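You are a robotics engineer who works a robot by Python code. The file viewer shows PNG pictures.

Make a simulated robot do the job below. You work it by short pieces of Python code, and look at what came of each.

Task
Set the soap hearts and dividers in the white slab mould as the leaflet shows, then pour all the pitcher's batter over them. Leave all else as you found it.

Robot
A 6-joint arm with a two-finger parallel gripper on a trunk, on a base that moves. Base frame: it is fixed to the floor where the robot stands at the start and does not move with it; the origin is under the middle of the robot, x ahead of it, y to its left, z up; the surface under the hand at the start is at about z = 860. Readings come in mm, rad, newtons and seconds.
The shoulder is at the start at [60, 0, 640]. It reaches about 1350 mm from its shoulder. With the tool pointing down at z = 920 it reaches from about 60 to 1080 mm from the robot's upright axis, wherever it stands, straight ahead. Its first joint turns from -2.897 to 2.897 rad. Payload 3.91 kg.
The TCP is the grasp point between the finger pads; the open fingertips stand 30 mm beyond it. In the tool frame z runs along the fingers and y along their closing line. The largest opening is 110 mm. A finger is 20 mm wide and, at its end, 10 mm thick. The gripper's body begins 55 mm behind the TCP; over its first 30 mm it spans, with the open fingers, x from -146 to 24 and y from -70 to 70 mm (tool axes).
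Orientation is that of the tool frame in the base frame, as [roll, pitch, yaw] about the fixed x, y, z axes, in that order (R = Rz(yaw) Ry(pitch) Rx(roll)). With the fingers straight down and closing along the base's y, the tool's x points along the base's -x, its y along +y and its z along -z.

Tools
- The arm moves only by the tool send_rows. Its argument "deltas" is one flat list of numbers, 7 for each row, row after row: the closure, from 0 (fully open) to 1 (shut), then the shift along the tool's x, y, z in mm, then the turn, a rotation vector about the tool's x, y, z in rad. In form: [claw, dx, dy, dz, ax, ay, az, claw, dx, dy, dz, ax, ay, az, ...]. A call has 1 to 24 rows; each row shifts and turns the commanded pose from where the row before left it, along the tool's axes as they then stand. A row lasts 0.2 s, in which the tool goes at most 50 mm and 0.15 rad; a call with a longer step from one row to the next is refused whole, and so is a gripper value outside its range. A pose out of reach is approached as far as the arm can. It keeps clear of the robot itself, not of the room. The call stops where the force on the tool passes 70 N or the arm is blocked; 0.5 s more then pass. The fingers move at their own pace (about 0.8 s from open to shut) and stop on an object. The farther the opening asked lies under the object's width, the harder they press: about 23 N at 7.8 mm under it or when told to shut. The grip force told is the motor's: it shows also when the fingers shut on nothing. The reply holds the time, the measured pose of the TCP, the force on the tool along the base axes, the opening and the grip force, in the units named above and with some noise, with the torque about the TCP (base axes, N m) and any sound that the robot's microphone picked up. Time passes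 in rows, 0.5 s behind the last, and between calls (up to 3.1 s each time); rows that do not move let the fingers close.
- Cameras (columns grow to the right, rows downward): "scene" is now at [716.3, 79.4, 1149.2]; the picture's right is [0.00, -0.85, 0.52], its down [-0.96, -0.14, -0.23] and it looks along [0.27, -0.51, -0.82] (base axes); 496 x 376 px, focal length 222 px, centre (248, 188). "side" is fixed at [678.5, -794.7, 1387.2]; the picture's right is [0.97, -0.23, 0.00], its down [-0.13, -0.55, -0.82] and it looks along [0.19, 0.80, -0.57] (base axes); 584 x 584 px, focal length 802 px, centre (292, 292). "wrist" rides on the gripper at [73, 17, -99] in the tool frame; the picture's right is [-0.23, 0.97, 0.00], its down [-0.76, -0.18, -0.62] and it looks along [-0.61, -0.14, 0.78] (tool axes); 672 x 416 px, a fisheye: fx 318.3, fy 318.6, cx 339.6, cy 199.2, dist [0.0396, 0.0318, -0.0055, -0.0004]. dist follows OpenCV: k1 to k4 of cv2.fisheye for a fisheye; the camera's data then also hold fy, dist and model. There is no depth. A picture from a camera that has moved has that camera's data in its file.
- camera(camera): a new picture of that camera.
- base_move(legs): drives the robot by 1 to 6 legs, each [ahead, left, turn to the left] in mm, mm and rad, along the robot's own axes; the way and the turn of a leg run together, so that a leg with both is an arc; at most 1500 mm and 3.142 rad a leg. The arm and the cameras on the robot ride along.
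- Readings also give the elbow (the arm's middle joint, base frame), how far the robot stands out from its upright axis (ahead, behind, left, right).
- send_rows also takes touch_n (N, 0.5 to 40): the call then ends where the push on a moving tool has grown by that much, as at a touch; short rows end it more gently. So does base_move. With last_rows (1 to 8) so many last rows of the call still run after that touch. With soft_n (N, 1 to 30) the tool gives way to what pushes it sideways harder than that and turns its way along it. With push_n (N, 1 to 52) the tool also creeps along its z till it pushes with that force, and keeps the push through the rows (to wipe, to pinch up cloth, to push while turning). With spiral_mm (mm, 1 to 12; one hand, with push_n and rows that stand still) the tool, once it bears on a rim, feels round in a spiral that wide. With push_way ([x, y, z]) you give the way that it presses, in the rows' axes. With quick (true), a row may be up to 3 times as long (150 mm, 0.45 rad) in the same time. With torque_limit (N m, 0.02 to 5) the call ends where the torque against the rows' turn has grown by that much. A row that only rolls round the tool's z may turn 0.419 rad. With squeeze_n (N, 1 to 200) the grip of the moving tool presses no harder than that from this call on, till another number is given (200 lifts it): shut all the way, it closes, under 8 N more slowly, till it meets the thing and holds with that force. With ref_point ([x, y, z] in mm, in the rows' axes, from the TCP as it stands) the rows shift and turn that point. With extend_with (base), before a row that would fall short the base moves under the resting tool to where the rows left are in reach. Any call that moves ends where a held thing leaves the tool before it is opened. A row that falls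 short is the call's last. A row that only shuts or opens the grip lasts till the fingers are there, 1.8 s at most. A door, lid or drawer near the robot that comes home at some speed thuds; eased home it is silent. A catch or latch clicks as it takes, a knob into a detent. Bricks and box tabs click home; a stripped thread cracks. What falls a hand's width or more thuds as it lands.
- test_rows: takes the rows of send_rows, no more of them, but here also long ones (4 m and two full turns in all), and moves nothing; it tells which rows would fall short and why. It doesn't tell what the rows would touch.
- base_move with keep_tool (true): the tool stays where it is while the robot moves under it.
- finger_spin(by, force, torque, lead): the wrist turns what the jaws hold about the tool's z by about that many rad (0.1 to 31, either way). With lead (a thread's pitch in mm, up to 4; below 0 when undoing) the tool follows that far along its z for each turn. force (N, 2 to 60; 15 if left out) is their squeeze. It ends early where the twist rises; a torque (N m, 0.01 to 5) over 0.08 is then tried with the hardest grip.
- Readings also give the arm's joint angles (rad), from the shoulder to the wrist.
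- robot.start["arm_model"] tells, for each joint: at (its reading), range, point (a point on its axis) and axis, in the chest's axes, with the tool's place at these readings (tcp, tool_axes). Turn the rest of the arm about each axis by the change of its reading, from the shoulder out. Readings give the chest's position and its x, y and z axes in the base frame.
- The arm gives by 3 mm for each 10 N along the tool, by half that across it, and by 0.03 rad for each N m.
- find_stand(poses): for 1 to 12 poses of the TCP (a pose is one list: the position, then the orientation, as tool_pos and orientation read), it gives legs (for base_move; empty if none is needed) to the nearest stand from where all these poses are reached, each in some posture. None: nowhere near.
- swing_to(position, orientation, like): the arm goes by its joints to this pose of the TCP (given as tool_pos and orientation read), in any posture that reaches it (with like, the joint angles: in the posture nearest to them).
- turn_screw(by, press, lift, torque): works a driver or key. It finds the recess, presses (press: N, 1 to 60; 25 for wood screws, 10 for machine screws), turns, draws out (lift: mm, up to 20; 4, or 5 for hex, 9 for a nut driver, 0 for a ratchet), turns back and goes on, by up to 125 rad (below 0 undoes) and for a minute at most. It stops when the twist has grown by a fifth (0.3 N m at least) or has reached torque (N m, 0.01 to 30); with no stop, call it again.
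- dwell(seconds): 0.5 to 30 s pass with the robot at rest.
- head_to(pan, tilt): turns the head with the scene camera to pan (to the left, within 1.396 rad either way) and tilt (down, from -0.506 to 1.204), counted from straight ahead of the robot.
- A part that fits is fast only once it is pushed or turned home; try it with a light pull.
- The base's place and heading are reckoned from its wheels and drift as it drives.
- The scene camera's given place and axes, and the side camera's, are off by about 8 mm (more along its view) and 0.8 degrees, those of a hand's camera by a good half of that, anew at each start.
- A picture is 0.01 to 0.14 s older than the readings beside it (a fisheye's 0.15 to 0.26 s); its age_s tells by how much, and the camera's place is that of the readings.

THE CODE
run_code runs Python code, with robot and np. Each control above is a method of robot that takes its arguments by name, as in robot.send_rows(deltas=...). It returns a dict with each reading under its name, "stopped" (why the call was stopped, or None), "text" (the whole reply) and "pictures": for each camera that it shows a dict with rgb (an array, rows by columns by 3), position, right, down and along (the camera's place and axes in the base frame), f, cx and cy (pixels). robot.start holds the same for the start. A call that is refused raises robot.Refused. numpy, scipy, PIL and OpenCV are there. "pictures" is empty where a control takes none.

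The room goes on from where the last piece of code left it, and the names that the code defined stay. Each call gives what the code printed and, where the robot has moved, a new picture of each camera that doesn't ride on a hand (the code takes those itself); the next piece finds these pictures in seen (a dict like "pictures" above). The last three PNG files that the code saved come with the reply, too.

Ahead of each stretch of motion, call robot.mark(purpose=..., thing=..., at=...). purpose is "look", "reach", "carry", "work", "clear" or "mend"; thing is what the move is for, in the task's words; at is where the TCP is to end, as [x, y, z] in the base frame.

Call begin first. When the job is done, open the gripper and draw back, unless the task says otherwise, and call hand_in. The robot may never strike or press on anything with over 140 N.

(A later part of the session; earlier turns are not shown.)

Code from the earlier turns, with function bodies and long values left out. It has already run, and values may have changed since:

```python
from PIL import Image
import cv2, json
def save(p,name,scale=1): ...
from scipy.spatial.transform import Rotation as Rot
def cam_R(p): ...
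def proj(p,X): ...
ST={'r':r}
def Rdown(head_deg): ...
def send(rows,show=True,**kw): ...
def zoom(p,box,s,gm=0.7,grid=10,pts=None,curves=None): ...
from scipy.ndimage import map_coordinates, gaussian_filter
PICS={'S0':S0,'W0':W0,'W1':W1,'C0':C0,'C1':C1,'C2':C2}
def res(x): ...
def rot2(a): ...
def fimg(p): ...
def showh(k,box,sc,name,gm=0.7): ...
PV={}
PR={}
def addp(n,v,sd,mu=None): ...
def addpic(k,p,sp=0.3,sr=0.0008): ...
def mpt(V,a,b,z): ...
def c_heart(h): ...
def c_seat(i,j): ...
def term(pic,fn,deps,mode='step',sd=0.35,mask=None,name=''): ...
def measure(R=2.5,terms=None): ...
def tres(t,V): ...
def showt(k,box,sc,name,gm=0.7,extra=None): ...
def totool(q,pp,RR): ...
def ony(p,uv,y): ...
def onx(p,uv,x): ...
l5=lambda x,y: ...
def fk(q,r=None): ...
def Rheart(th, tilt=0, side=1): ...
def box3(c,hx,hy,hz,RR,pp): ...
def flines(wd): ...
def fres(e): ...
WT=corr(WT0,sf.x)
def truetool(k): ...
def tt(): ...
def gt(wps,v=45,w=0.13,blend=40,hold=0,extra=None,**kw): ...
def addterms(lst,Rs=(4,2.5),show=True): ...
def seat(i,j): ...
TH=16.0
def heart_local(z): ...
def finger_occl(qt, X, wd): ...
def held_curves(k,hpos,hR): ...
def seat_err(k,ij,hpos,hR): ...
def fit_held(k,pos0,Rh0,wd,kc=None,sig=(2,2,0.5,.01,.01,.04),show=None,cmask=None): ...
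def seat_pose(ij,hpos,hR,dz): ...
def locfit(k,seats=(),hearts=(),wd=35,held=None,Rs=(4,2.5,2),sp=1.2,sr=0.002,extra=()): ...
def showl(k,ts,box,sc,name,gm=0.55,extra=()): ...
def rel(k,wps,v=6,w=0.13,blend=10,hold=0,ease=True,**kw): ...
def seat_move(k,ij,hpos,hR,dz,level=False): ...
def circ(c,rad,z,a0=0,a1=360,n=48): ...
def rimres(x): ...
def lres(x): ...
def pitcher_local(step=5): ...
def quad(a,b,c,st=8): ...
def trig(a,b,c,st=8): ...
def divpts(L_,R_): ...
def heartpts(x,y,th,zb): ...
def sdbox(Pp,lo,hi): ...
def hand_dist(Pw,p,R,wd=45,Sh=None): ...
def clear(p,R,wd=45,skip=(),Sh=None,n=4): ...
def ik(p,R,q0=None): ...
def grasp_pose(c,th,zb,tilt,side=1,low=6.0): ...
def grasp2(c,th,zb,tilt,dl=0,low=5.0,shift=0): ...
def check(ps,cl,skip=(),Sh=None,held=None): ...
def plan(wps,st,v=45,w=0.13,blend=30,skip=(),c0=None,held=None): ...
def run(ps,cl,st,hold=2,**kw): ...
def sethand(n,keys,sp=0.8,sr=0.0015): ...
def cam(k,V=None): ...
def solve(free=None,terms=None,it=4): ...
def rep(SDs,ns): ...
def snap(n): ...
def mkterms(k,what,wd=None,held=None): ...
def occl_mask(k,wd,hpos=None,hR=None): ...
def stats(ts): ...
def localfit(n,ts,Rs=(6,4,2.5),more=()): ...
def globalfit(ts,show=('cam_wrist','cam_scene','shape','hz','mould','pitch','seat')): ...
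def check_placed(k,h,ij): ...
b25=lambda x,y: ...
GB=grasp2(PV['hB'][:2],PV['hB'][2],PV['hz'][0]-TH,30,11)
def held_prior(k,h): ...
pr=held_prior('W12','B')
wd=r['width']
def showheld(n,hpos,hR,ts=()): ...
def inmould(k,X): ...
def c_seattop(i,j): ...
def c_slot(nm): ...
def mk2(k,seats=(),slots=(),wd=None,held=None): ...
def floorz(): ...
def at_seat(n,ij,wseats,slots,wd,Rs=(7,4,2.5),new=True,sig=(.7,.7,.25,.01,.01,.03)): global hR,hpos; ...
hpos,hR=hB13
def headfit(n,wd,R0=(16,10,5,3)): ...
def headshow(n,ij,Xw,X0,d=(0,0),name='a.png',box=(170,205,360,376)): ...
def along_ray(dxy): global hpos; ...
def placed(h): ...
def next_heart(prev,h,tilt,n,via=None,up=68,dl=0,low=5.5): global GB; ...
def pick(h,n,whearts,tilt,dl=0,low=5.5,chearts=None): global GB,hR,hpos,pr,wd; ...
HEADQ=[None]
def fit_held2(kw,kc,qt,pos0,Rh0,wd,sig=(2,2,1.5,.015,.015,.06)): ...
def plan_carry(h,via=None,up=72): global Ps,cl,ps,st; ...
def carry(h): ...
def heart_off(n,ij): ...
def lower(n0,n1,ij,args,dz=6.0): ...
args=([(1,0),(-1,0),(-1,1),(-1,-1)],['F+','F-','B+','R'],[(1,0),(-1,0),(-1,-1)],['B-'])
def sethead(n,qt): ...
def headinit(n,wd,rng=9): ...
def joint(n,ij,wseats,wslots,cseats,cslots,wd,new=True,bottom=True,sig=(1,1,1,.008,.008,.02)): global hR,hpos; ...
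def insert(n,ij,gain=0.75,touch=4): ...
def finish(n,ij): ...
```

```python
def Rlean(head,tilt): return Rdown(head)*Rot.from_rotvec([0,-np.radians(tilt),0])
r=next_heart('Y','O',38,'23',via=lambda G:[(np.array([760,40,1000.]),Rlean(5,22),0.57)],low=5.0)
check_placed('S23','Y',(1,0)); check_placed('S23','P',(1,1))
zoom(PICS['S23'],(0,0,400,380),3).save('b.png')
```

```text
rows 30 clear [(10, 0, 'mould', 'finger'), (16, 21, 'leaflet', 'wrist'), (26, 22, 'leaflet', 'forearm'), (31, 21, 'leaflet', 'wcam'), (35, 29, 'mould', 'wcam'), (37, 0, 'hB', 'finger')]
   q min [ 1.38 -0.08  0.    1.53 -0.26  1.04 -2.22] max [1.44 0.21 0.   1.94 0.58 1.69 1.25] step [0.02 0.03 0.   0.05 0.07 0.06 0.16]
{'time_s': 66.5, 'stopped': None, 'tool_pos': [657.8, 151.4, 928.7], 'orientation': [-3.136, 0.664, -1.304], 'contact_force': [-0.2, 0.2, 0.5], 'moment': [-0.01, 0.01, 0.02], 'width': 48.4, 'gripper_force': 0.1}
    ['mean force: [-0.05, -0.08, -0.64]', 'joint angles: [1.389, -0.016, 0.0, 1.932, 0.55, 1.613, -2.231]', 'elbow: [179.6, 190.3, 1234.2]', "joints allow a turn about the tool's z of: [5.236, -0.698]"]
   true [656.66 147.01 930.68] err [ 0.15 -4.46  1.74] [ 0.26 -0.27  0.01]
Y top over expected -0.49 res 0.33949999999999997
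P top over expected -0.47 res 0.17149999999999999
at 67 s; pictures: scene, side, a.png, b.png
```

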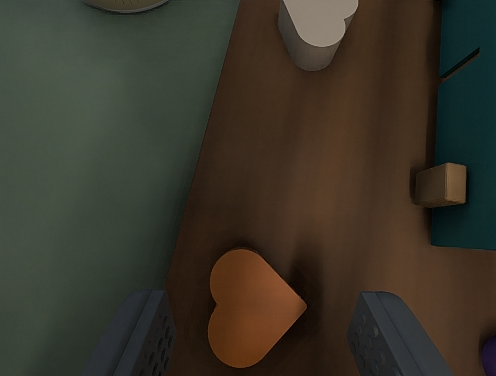

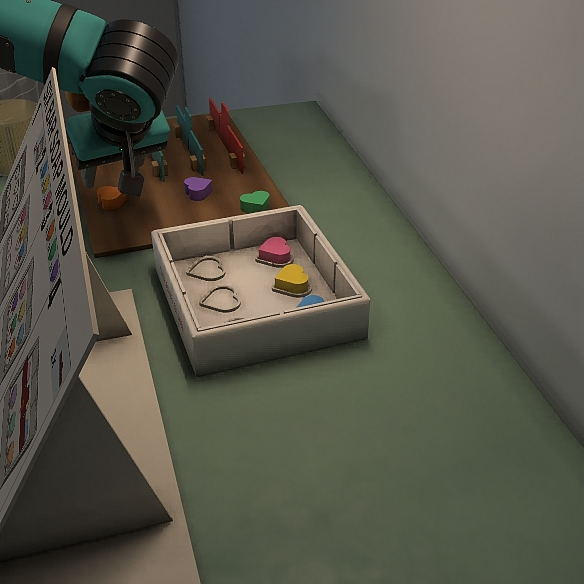

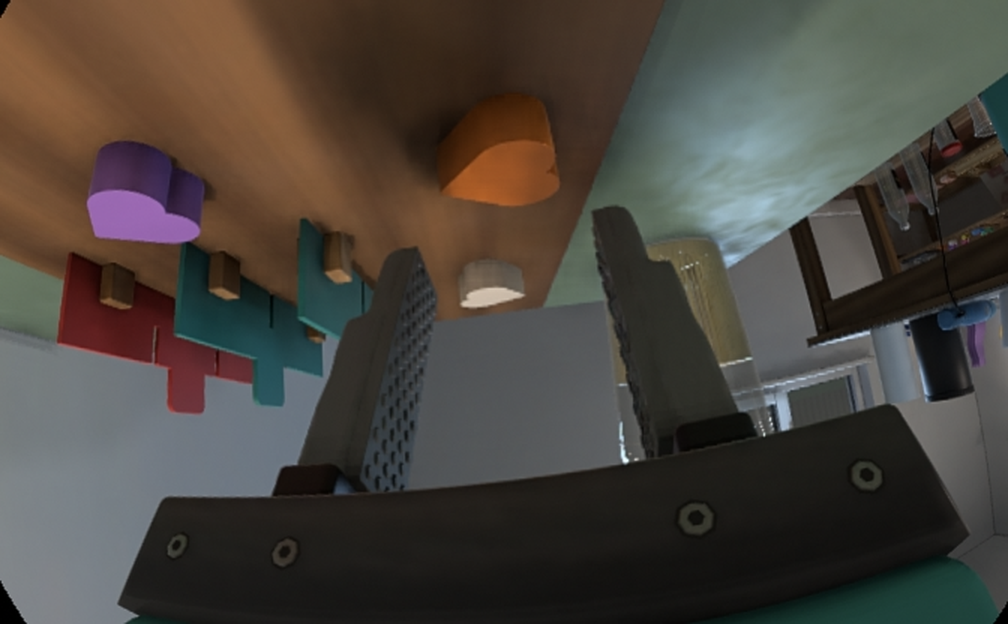

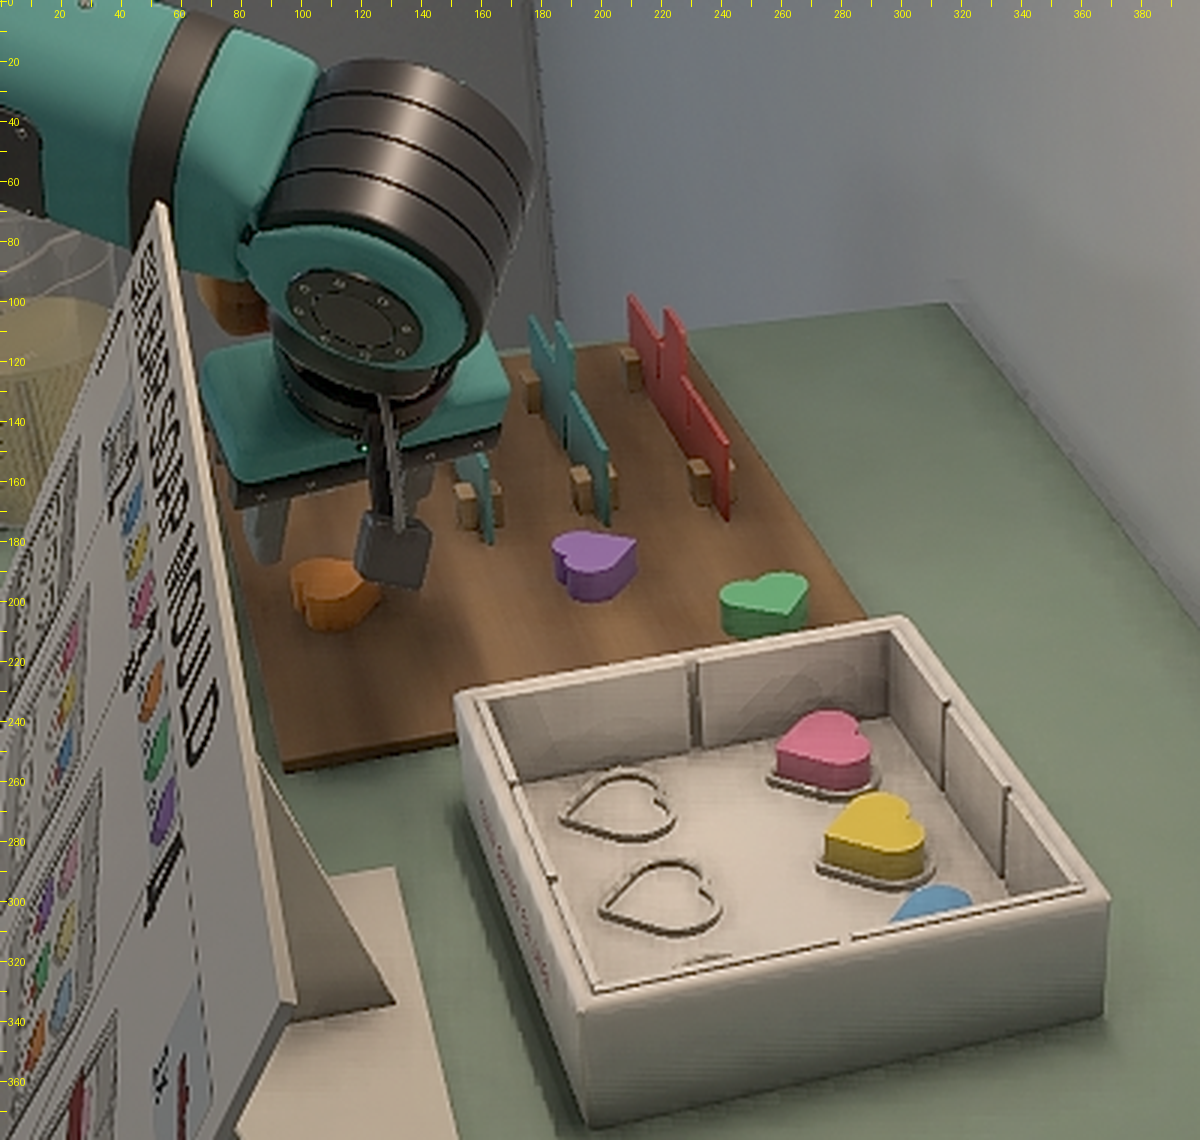

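```python
def pick(h,n,whearts,tilt,dl=0,low=5.5,chearts=None):
    global hpos,hR,wd,pr,GB
    w0=ST['r']['width']; PR['hand_'+n]=(np.zeros(6),np.array([1.2]*3+[.002]*3)); PR['pic_C'+n]=(np.zeros(6),np.array([2.]*3+[.003]*3))
    ts=mkterms('W'+n,whearts,w0)+mkterms('C'+n,chearts or h,w0)
    for t in ts:
        if t['pic'][0]=='C': t['Rs']=1.5
    localfit(n,ts,Rs=(8,5,2.5)); HEADQ[0]=totool(cam('C'+n),*truetool('W'+n)); print('head',HEADQ[0]['position'])
    GB=grasp2(PV['h'+h][:2],PV['h'+h][2],PV['hz'][0]-TH,tilt,dl,low); Gp=GB[0]
    c=ST['c']; r=rel('W'+n,[(Gp+[0,0,15],GB[1],c),(Gp,GB[1],c)],v=13,blend=6,hold=2)
    m=n+'g'; snap(m); tw=mkterms('W'+m,whearts,w0); localfit(m,tw,Rs=(8,5,2.5)); sethead(m,HEADQ[0]); tc=mkterms('C'+m,h,w0)
    for R_ in (6,4,3): measure(R_,tc); solve(free=['pic_C'+m],terms=tc,it=3)
    stats(tc); a,b=truetool('W'+m); e=a-Gp; print('err',e,np.degrees((b*GB[1].inv()).as_rotvec()))
    if np.abs(e).max()>2.2: return False
    return grip(h,n)
def grip(h,n):
    global hpos,hR,wd,pr
    m=n+'g'; a,b=truetool('W'+m)
    r=send([[1,0,0,0,0,0,0],[1,0,0,0,0,0,0]]); wd=r['width']; k=n+'h'; snap(k); pr=held_prior('W'+m,h)
    qt=totool(cam('C'+m),a,b); hpos,hR=fit_held2('W'+k,'C'+k,qt,*pr,wd); HEADQ[0]=qt
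    ims=[zoom(PICS[kk],box,3,0.55,curves=[proj(q,hR.apply(heart_local(z)[0])+hpos) for z in (0,TH)]) for kk,q,box in (('W'+k,WT,(240,70,440,250)),('C'+k,qt,(140,196,400,376)))]
    im=Image.new('RGB',(ims[0].width+ims[1].width,540)); im.paste(ims[0],(0,0)); im.paste(ims[1],(ims[0].width,0)); im.save('a.png'); return True
ok=pick('O','23','OVW',38,low=5.0)
if ok: plan_carry('O',via=lambda P,R:[(np.array([770,85,985.]),Rlean(20,38),1),(np.array([790,-40,985.]),Rlean(-70,38),1)],up=60)
```

```text
[('W23', 'hO', 44, 0.11), ('W23', 'hV', 44, 0.1), ('W23', 'hW', 44, 0.18), ('C23', 'hO', 44, 0.09)]
hand_23 [ 0.52  0.78 -0.32  0.07  0.04  0.08] +- [0.28 0.17 0.19 0.05 0.06 0.07]
head [-59.73   2.63  -6.37]
{'time_s': 67.8, 'stopped': None, 'tool_pos': [656.9, 154.8, 899.0], 'orientation': [3.133, 0.665, -1.314], 'contact_force': [-1.1, 0.0, 0.0], 'moment': [-0.01, -0.02, -0.01], 'width': 48.4, 'gripper_force': 0.1}
    ['mean force: [-0.24, -0.07, -0.32]', 'joint angles: [1.384, -0.003, 0.0, 1.974, 0.545, 1.569, -2.246]', 'elbow: [187.2, 186.0, 1233.0]', "joints allow a turn about the tool's z of: [5.236, -0.698]"]
[('W23g', 'hO', 42, 0.13), ('W23g', 'hV', 44, 0.14), ('W23g', 'hW', 43, 0.3)]
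hand_23g [ 0.58  1.39 -0.07  0.08  0.07  0.04] +- [0.24 0.18 0.16 0.05 0.05 0.07]
[('C23g', 'hO', 24, 0.1)]
err [-0.96 -0.65 -2.28] [ 0.07  0.34 -0.  ]
at 68 s; pictures: scene, side
```

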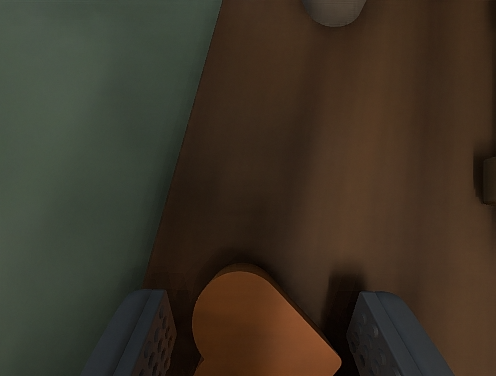

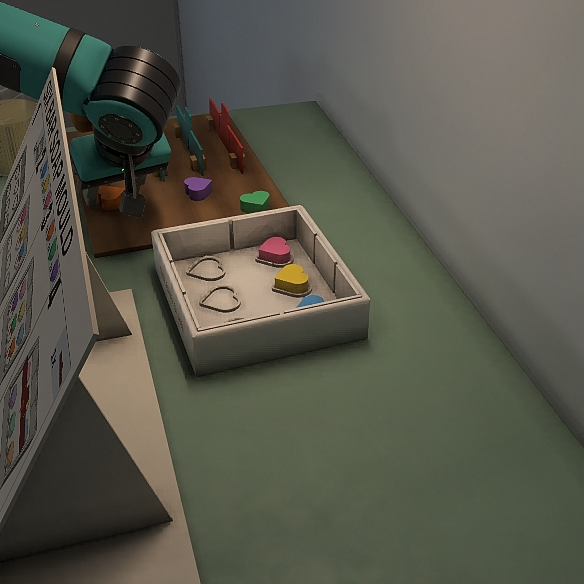

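```python
r=rel('W23g',[(GB[0],GB[1],ST['c'])],v=5,hold=2)
def regrasp_look(h,n,whearts):
    m=n+'g'; w0=ST['r']['width']; snap(m); tw=mkterms('W'+m,whearts,w0); localfit(m,tw,Rs=(8,5,2.5)); sethead(m,HEADQ[0]); tc=mkterms('C'+m,h,w0)
    for R_ in (6,4,3): measure(R_,tc); solve(free=['pic_C'+m],terms=tc,it=3)
    stats(tc); a,b=truetool('W'+m); print('err',a-GB[0]); return a-GB[0]
e=regrasp_look('O','24','OVW')
if np.abs(e).max()<1.8:
    grip('O','24'); plan_carry('O',via=lambda P,R:[(np.array([770,85,985.]),Rlean(20,38),1),(np.array([790,-40,985.]),Rlean(-70,38),1)],up=60)
```

```text
{'time_s': 68.5, 'stopped': None, 'tool_pos': [656.7, 154.7, 901.3], 'orientation': [-3.138, 0.663, -1.308], 'contact_force': [0.5, -0.2, -0.2], 'moment': [0.02, -0.01, -0.01], 'width': 48.4, 'gripper_force': 0.1}
    ['mean force: [-0.17, 0.43, 0.06]', 'joint angles: [1.384, -0.005, 0.0, 1.972, 0.548, 1.567, -2.25]', 'elbow: [184.7, 190.3, 1232.1]', "joints allow a turn about the tool's z of: [5.236, -0.698]"]
[('W24g', 'hO', 39, 0.12), ('W24g', 'hV', 44, 0.15), ('W24g', 'hW', 43, 0.29)]
hand_24g [ 0.05  0.66 -1.69  0.05  0.09  0.02] +- [0.25 0.18 0.16 0.05 0.05 0.07]
[('C24g', 'hO', 24, 0.06)]
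err [ 0.08 -0.36 -0.5 ]
{'time_s': 69.9, 'stopped': None, 'tool_pos': [656.7, 154.7, 901.6], 'orientation': [3.14, 0.661, -1.309], 'contact_force': [0.4, 0.0, 0.2], 'moment': [0.02, -0.02, -0.01], 'width': 35.5, 'gripper_force': 11.5}
    ['mean force: [0.07, -0.11, 0.05]', 'joint angles: [1.382, -0.005, 0.0, 1.97, 0.548, 1.569, -2.248]', 'elbow: [184.7, 190.3, 1232.1]', "joints allow a turn about the tool's z of: [5.236, -0.698]"]
held: n [33, 18, 20, 0] med 0.38 shift [ 0.79  0.23 -0.34] turn [ 0.16 -0.11  1.26]
rows 30 clear [(0, 7, 'leaflet', 'wrist'), (8, 29, 'mould', 'finger'), (11, 6, 'leaflet', 'forearm'), (23, 29, 'mould', 'wcam'), (31, 29, 'mould', 'body'), (38, 29, 'hB', 'finger')]
   q min [ 1.28 -0.12  0.    1.74 -0.71  0.66 -2.22] max [1.45 0.1  0.   1.94 0.69 1.65 1.47] step [0.06 0.03 0.   0.05 0.14 0.08 0.22]
[(3, 'mould', 'finger'), (11, 'mould', 'wcam'), (17, 'leaflet', 'forearm'), (17, 'mould', 'body')]
at 70 s; pictures: scene, side, a.png
```

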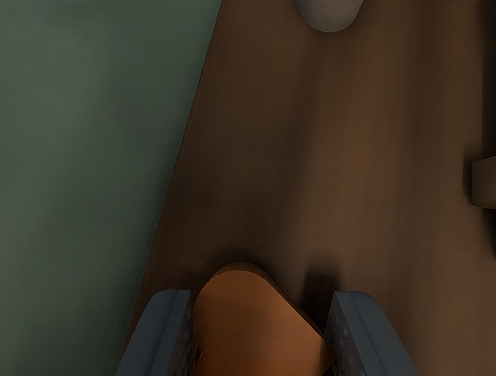

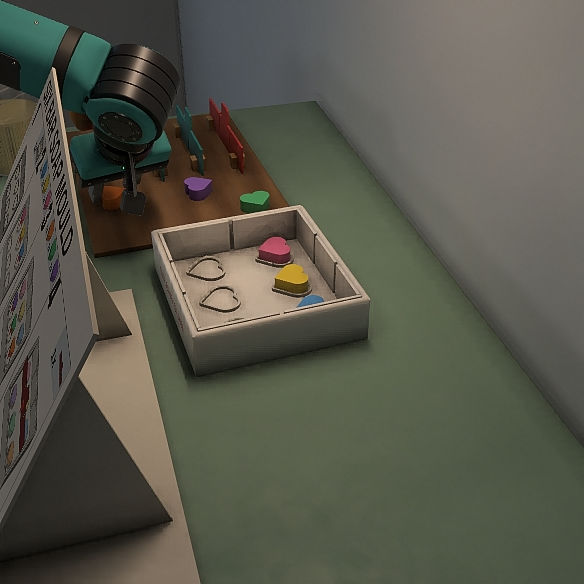

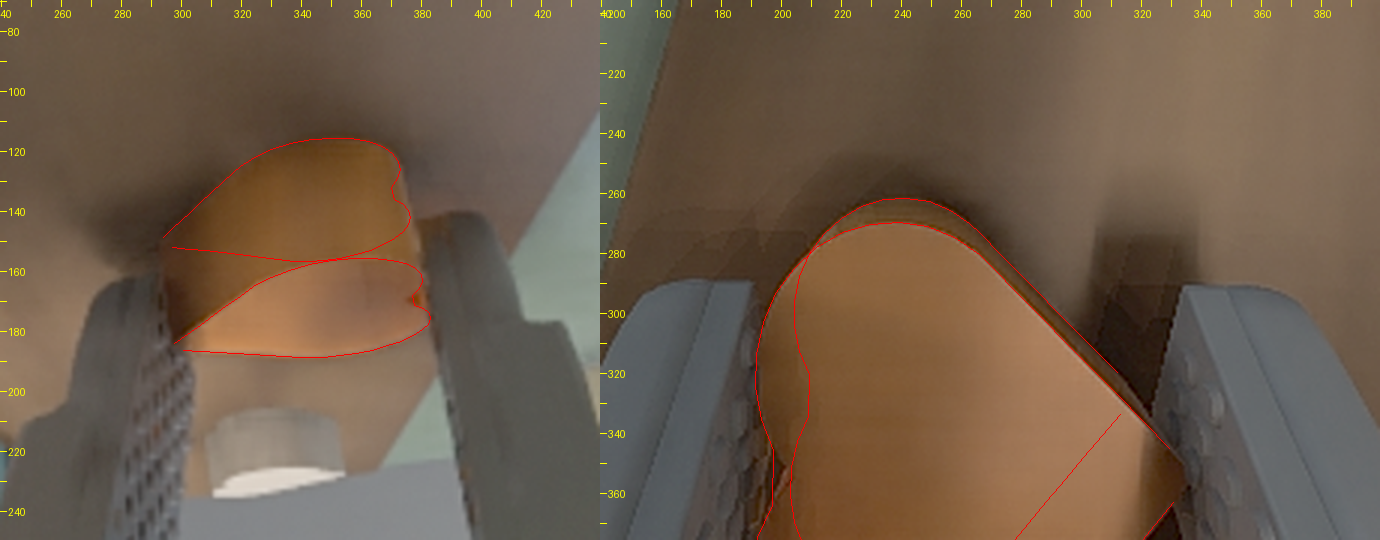

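```python
m=plan_carry('O',via=lambda P,R:[(np.array([735,185,990.]),Rlean(25,38),1),(np.array([785,-10,988.]),Rlean(-65,38),1)],up=60)
if m>=7:
    r=carry('O')
    args=([(-1,-1),(-1,0),(1,-1)],['F-','R'],[(-1,-1)],['R'])
    joint('25',(-1,-1),*args,wd)
    save(PICS['W25'],'b.png',2); zoom(PICS['S25'],(0,0,400,380),3).save('c.png')
```

```text
rows 30 clear [(8, 29, 'mould', 'finger'), (16, 29, 'leaflet', 'forearm'), (23, 29, 'mould', 'wcam'), (28, 3, 'leaflet', 'wrist'), (31, 29, 'mould', 'body'), (38, 29, 'hB', 'finger')]
   q min [ 1.22 -0.2   0.    1.74 -0.71  0.68 -2.22] max [1.43 0.1  0.   1.99 0.69 1.65 1.47] step [0.06 0.03 0.   0.05 0.13 0.09 0.2 ]
[(3, 'mould', 'finger'), (11, 'mould', 'wcam'), (17, 'leaflet', 'forearm'), (17, 'mould', 'body')]
{'time_s': 77.1, 'stopped': None, 'tool_pos': [751.8, -141.7, 919.1], 'orientation': [3.135, 0.668, 1.623], 'contact_force': [-0.6, -0.7, -1.4], 'moment': [0.0, -0.01, -0.02], 'width': 35.5, 'gripper_force': 11.0}
    ['mean force: [0.11, -0.28, -0.64]', 'joint angles: [1.429, 0.094, 0.0, 1.824, -0.714, 1.044, 1.482]', 'elbow: [243.7, 166.9, 1222.8]', "joints allow a turn about the tool's z of: [1.396, -4.363]"]
   true [ 751.08 -139.87  920.84] err [0.01 5.93 0.73] [-0.48 -0.16 -0.09]
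head shift (-3, -9)
[('W25', 'top-1-1', 20, 0.43), ('W25', 'top-10', 26, 0.32), ('W25', 'top1-1', 2, 0.13), ('W25', 'slotF-', 16, 0.24), ('W25', 'slotR', 10, 0.31), ('W25', 'held16', 34, 0.15), ('W25', 'held0', 18, 0.12), ('C25', 'held16', 21, 0.14), ('C25', 'held0', 2, 0.13), ('C25', 'top-1-1', 0, None), ('C25', 'slotR', 16, 0.29)]
hw [ 0.16  0.23 -0.18 -0.    0.   -0.  ] +- [0.1  0.17 0.1  0.   0.   0.  ]
heart-seat [ 1.58  6.13 15.26] deg [-0.21 -0.24 -0.33]
at 77 s; pictures: scene, side, a.png, b.png, c.png
```

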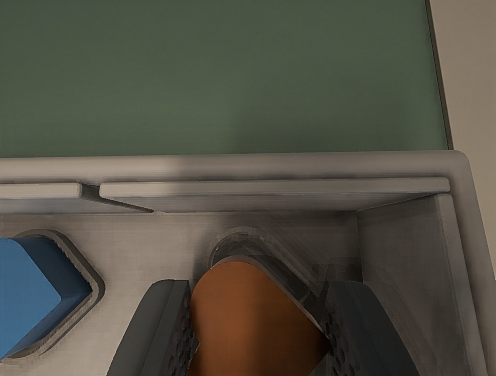

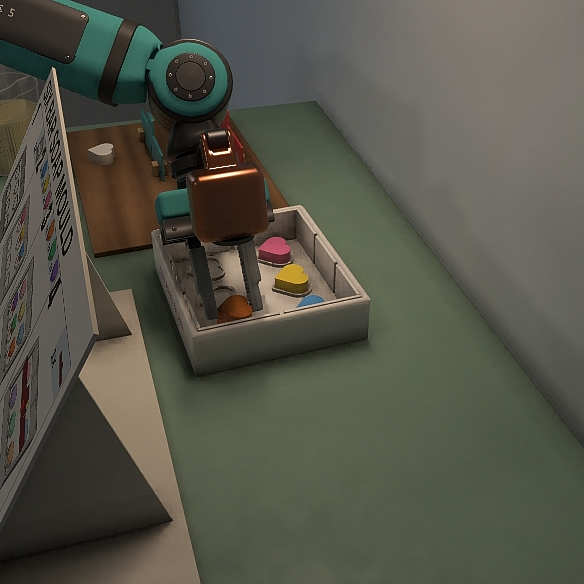

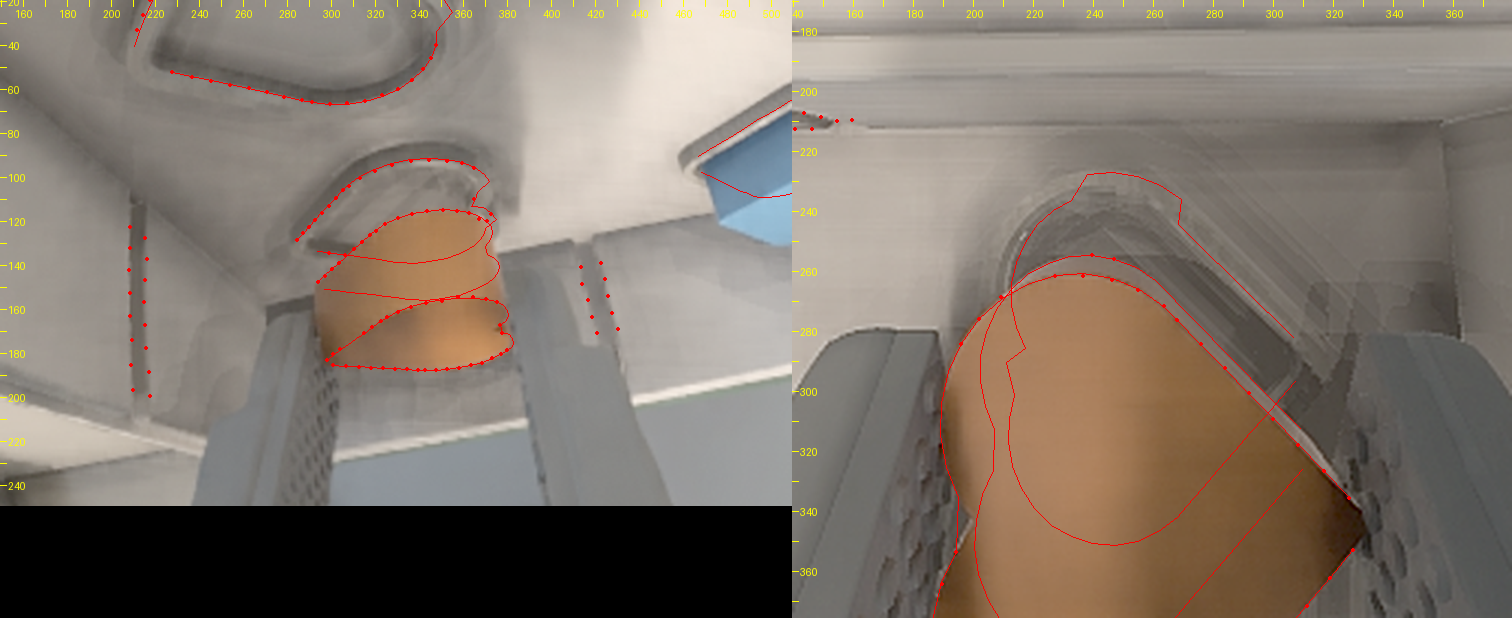

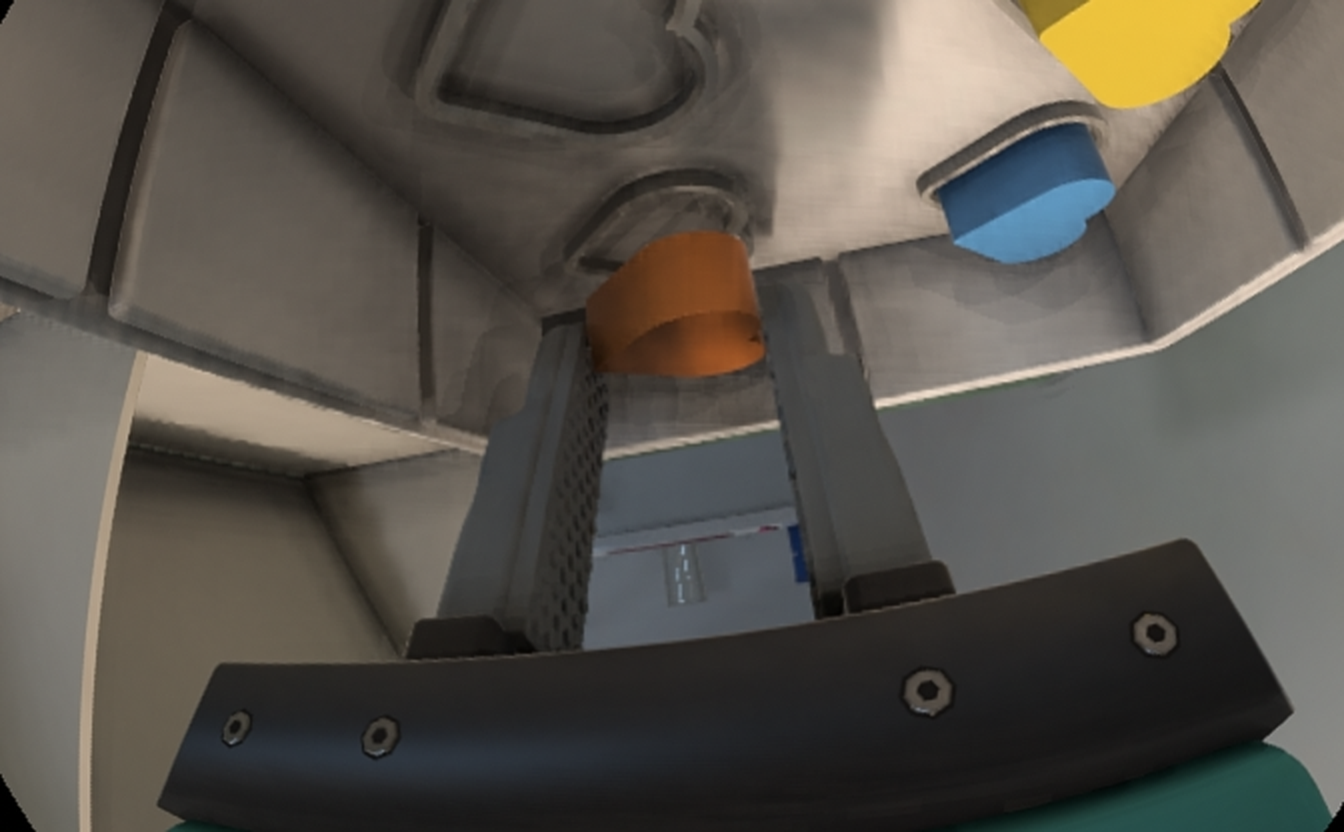

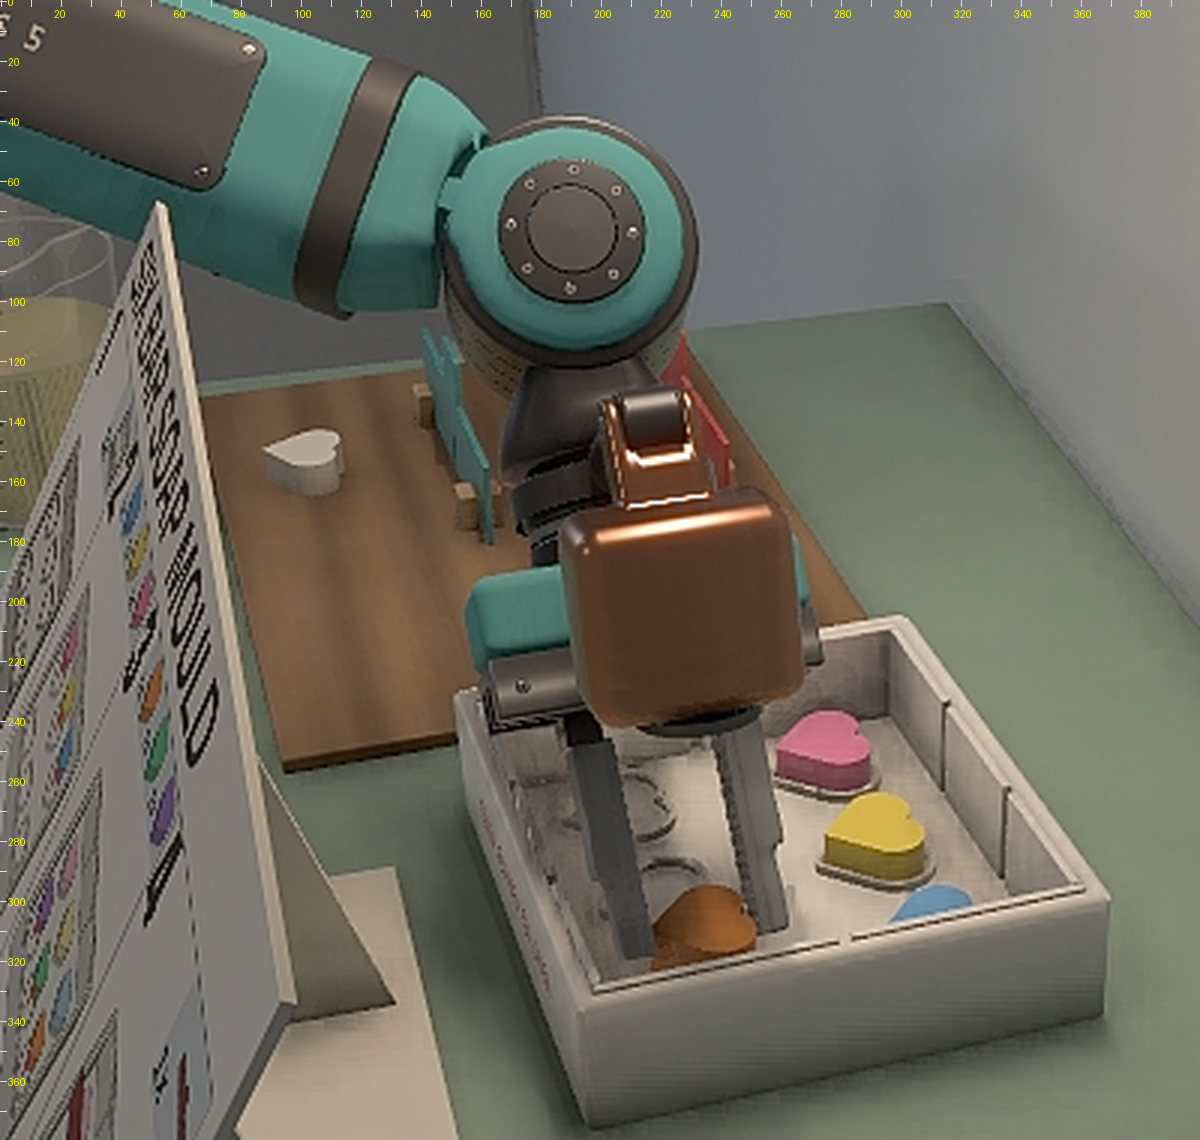

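```python
args=([(-1,-1),(-1,0),(1,-1)],['F-','F+','R'],[(-1,-1),(1,-1)],['R'])
P_,R_=seat_move('W25',(-1,-1),hpos,hR,6.0); r=rel('W25',[(P_+[0,0,4],R_,1),(P_,R_,1)],v=5,blend=3,hold=2)
joint('26',(-1,-1),*args,wd,sig=(.4,.4,.4,.005,.005,.01))
def hs(n,ij,name='b.png'):
    a,b=truetool('W'+n); Xw=b.apply(hR.apply(heart_local(TH)[0])+hpos)+a; headshow(n,ij,Xw,Xw-(b*hR).apply([0,0,TH]),name=name,box=(165,205,355,376))
hs('26',(-1,-1))
```

```text
{'time_s': 78.3, 'stopped': None, 'tool_pos': [751.2, -146.0, 910.2], 'orientation': [3.135, 0.668, 1.625], 'contact_force': [0.5, -0.9, -0.1], 'moment': [0.02, 0.0, -0.02], 'width': 35.5, 'gripper_force': 11.6}
    ['mean force: [0.01, 0.36, -0.04]', 'joint angles: [1.438, 0.099, 0.0, 1.834, -0.721, 1.026, 1.487]', 'elbow: [247.2, 165.0, 1226.9]', "joints allow a turn about the tool's z of: [1.396, -4.363]"]
head shift (0, 0)
[('W26', 'top-1-1', 3, 1.16), ('W26', 'top-10', 26, 0.24), ('W26', 'top1-1', 2, 0.26), ('W26', 'slotF-', 15, 0.29), ('W26', 'slotF+', 12, 0.25), ('W26', 'slotR', 6, 0.41), ('W26', 'held16', 32, 0.14), ('W26', 'held0', 18, 0.2), ('C26', 'held16', 20, 0.17), ('C26', 'held0', 0, None), ('C26', 'top-1-1', 0, None), ('C26', 'top1-1', 18, 0.49), ('C26', 'slotR', 16, 0.21)]
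hw [ 0.14  0.52  0.41 -0.    0.   -0.  ] +- [0.1  0.14 0.09 0.   0.   0.  ]
heart-seat [0.08 1.3  5.29] deg [-0.05 -0.3  -0.54]
at 78 s; pictures: scene, side, a.png, b.png
```

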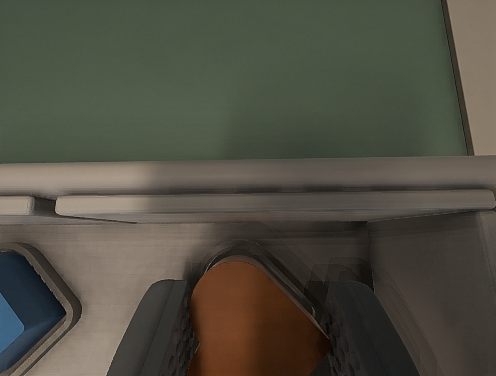

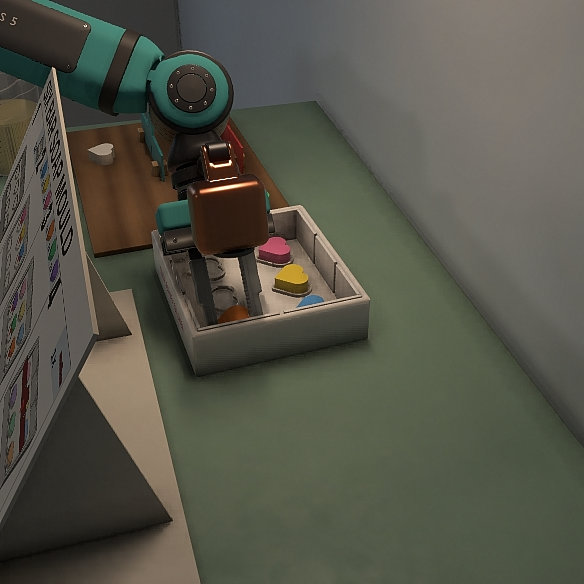

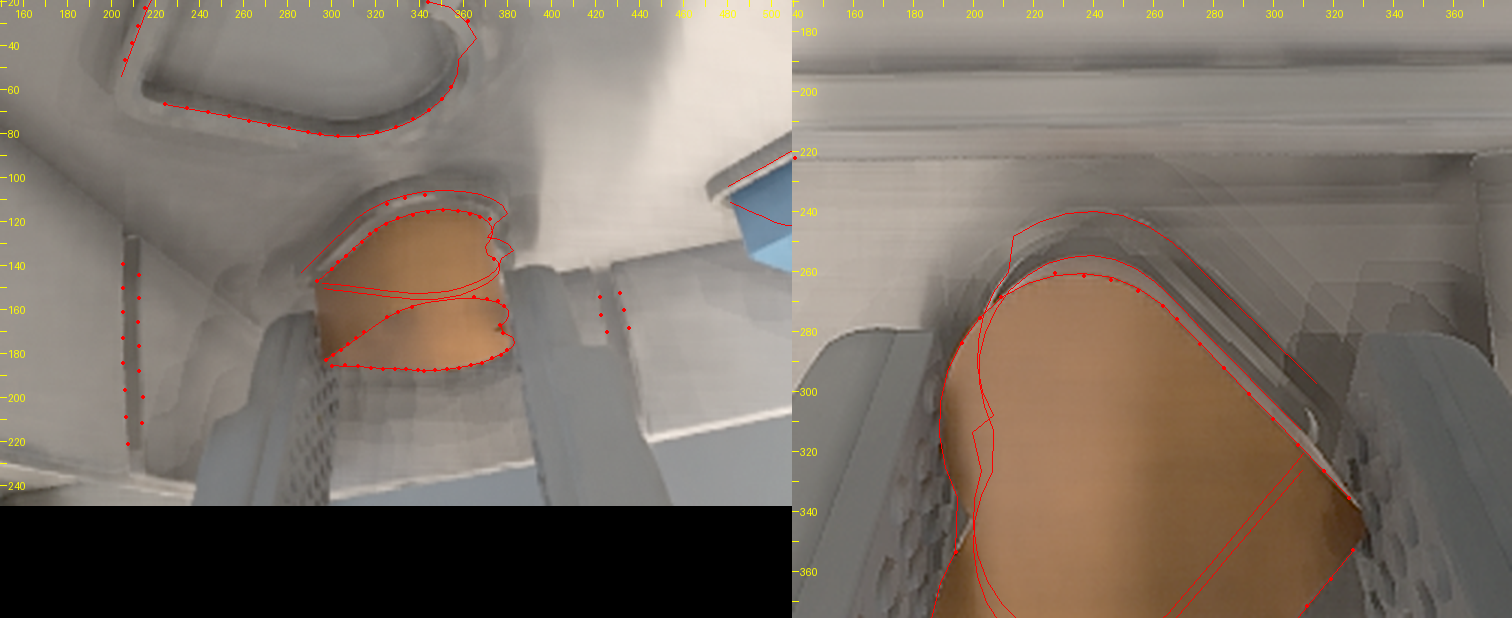

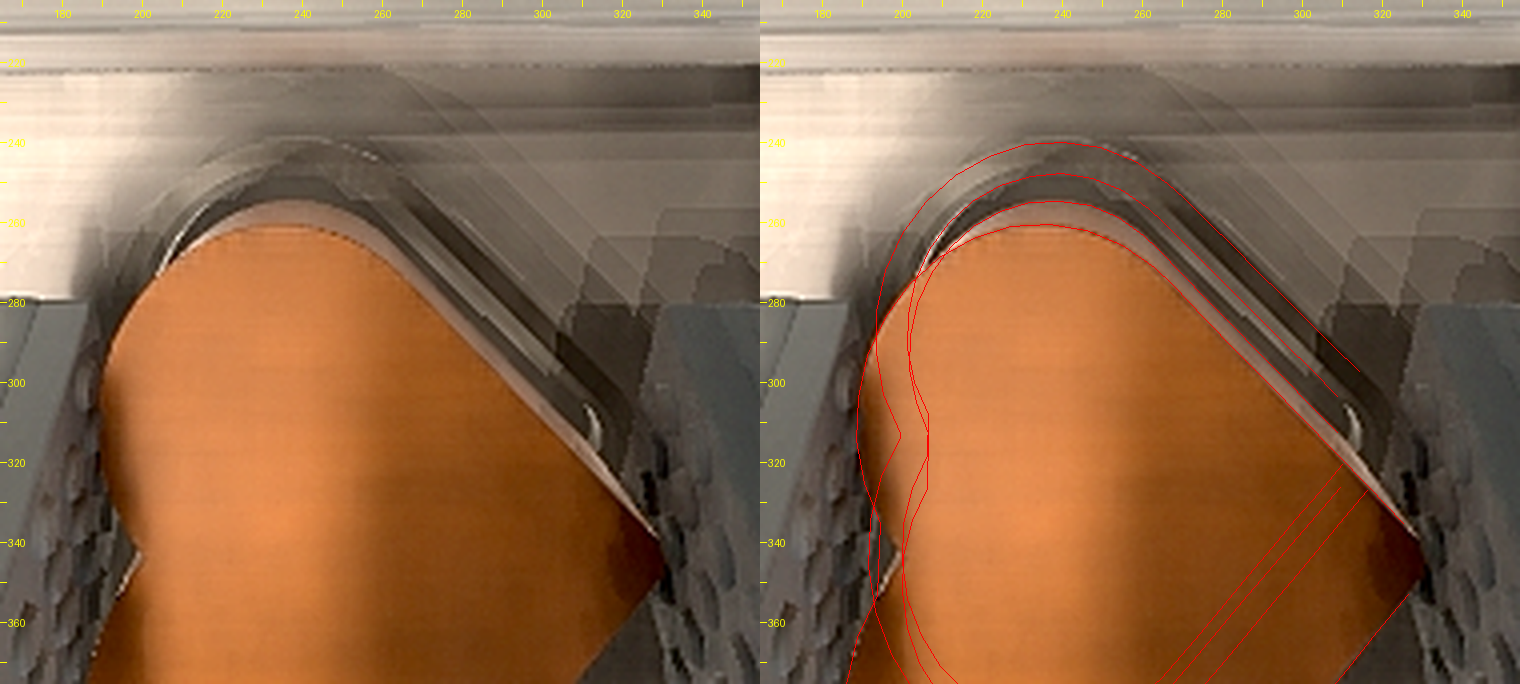

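```python
r=insert('26',(-1,-1),gain=1.0,touch=6); joint('27',(-1,-1),*args,wd,bottom=False,sig=(.4,.4,.4,.005,.005,.01)); hs('27',(-1,-1))
```

```text
{'time_s': 80.3, 'stopped': "stopped in row 8: the force on the tool changed by as much as was asked; the commanded pose now lies on the row's line, as far along as the tool got", 'tool_pos': [750.3, -149.2, 906.3], 'orientation': [3.14, 0.669, 1.636], 'contact_force': [-0.8, -0.6, 1.6], 'moment': [0.0, 0.01, 0.02], 'width': 35.5, 'gripper_force': 11.4}
    ['mean force: [0.39, -1.06, 5.77]', 'joint angles: [1.44, 0.101, 0.0, 1.843, -0.724, 1.012, 1.482]', 'elbow: [247.4, 166.8, 1223.3]', "joints allow a turn about the tool's z of: [1.396, -4.363]", "stopped in row 8: the force on the tool changed by as much as was asked; the commanded pose now lies on the row's line, as far along as the tool got"]
head shift (0, 0)
[('W27', 'top-1-1', 0, None), ('W27', 'top-10', 30, 0.24), ('W27', 'top1-1', 2, 0.21), ('W27', 'slotF-', 15, 0.59), ('W27', 'slotF+', 9, 0.21), ('W27', 'slotR', 4, 0.54), ('W27', 'held16', 33, 0.12), ('C27', 'held16', 21, 0.14), ('C27', 'top-1-1', 0, None), ('C27', 'top1-1', 15, 0.26), ('C27', 'slotR', 15, 0.25)]
hw [ 0.02 -0.06 -0.03  0.   -0.   -0.  ] +- [0.13 0.15 0.1  0.   0.   0.  ]
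heart-seat [ 0.01 -0.19  0.14] deg [-0.24 -0.2   0.16]
at 80 s; pictures: scene, side, a.png, b.png
```

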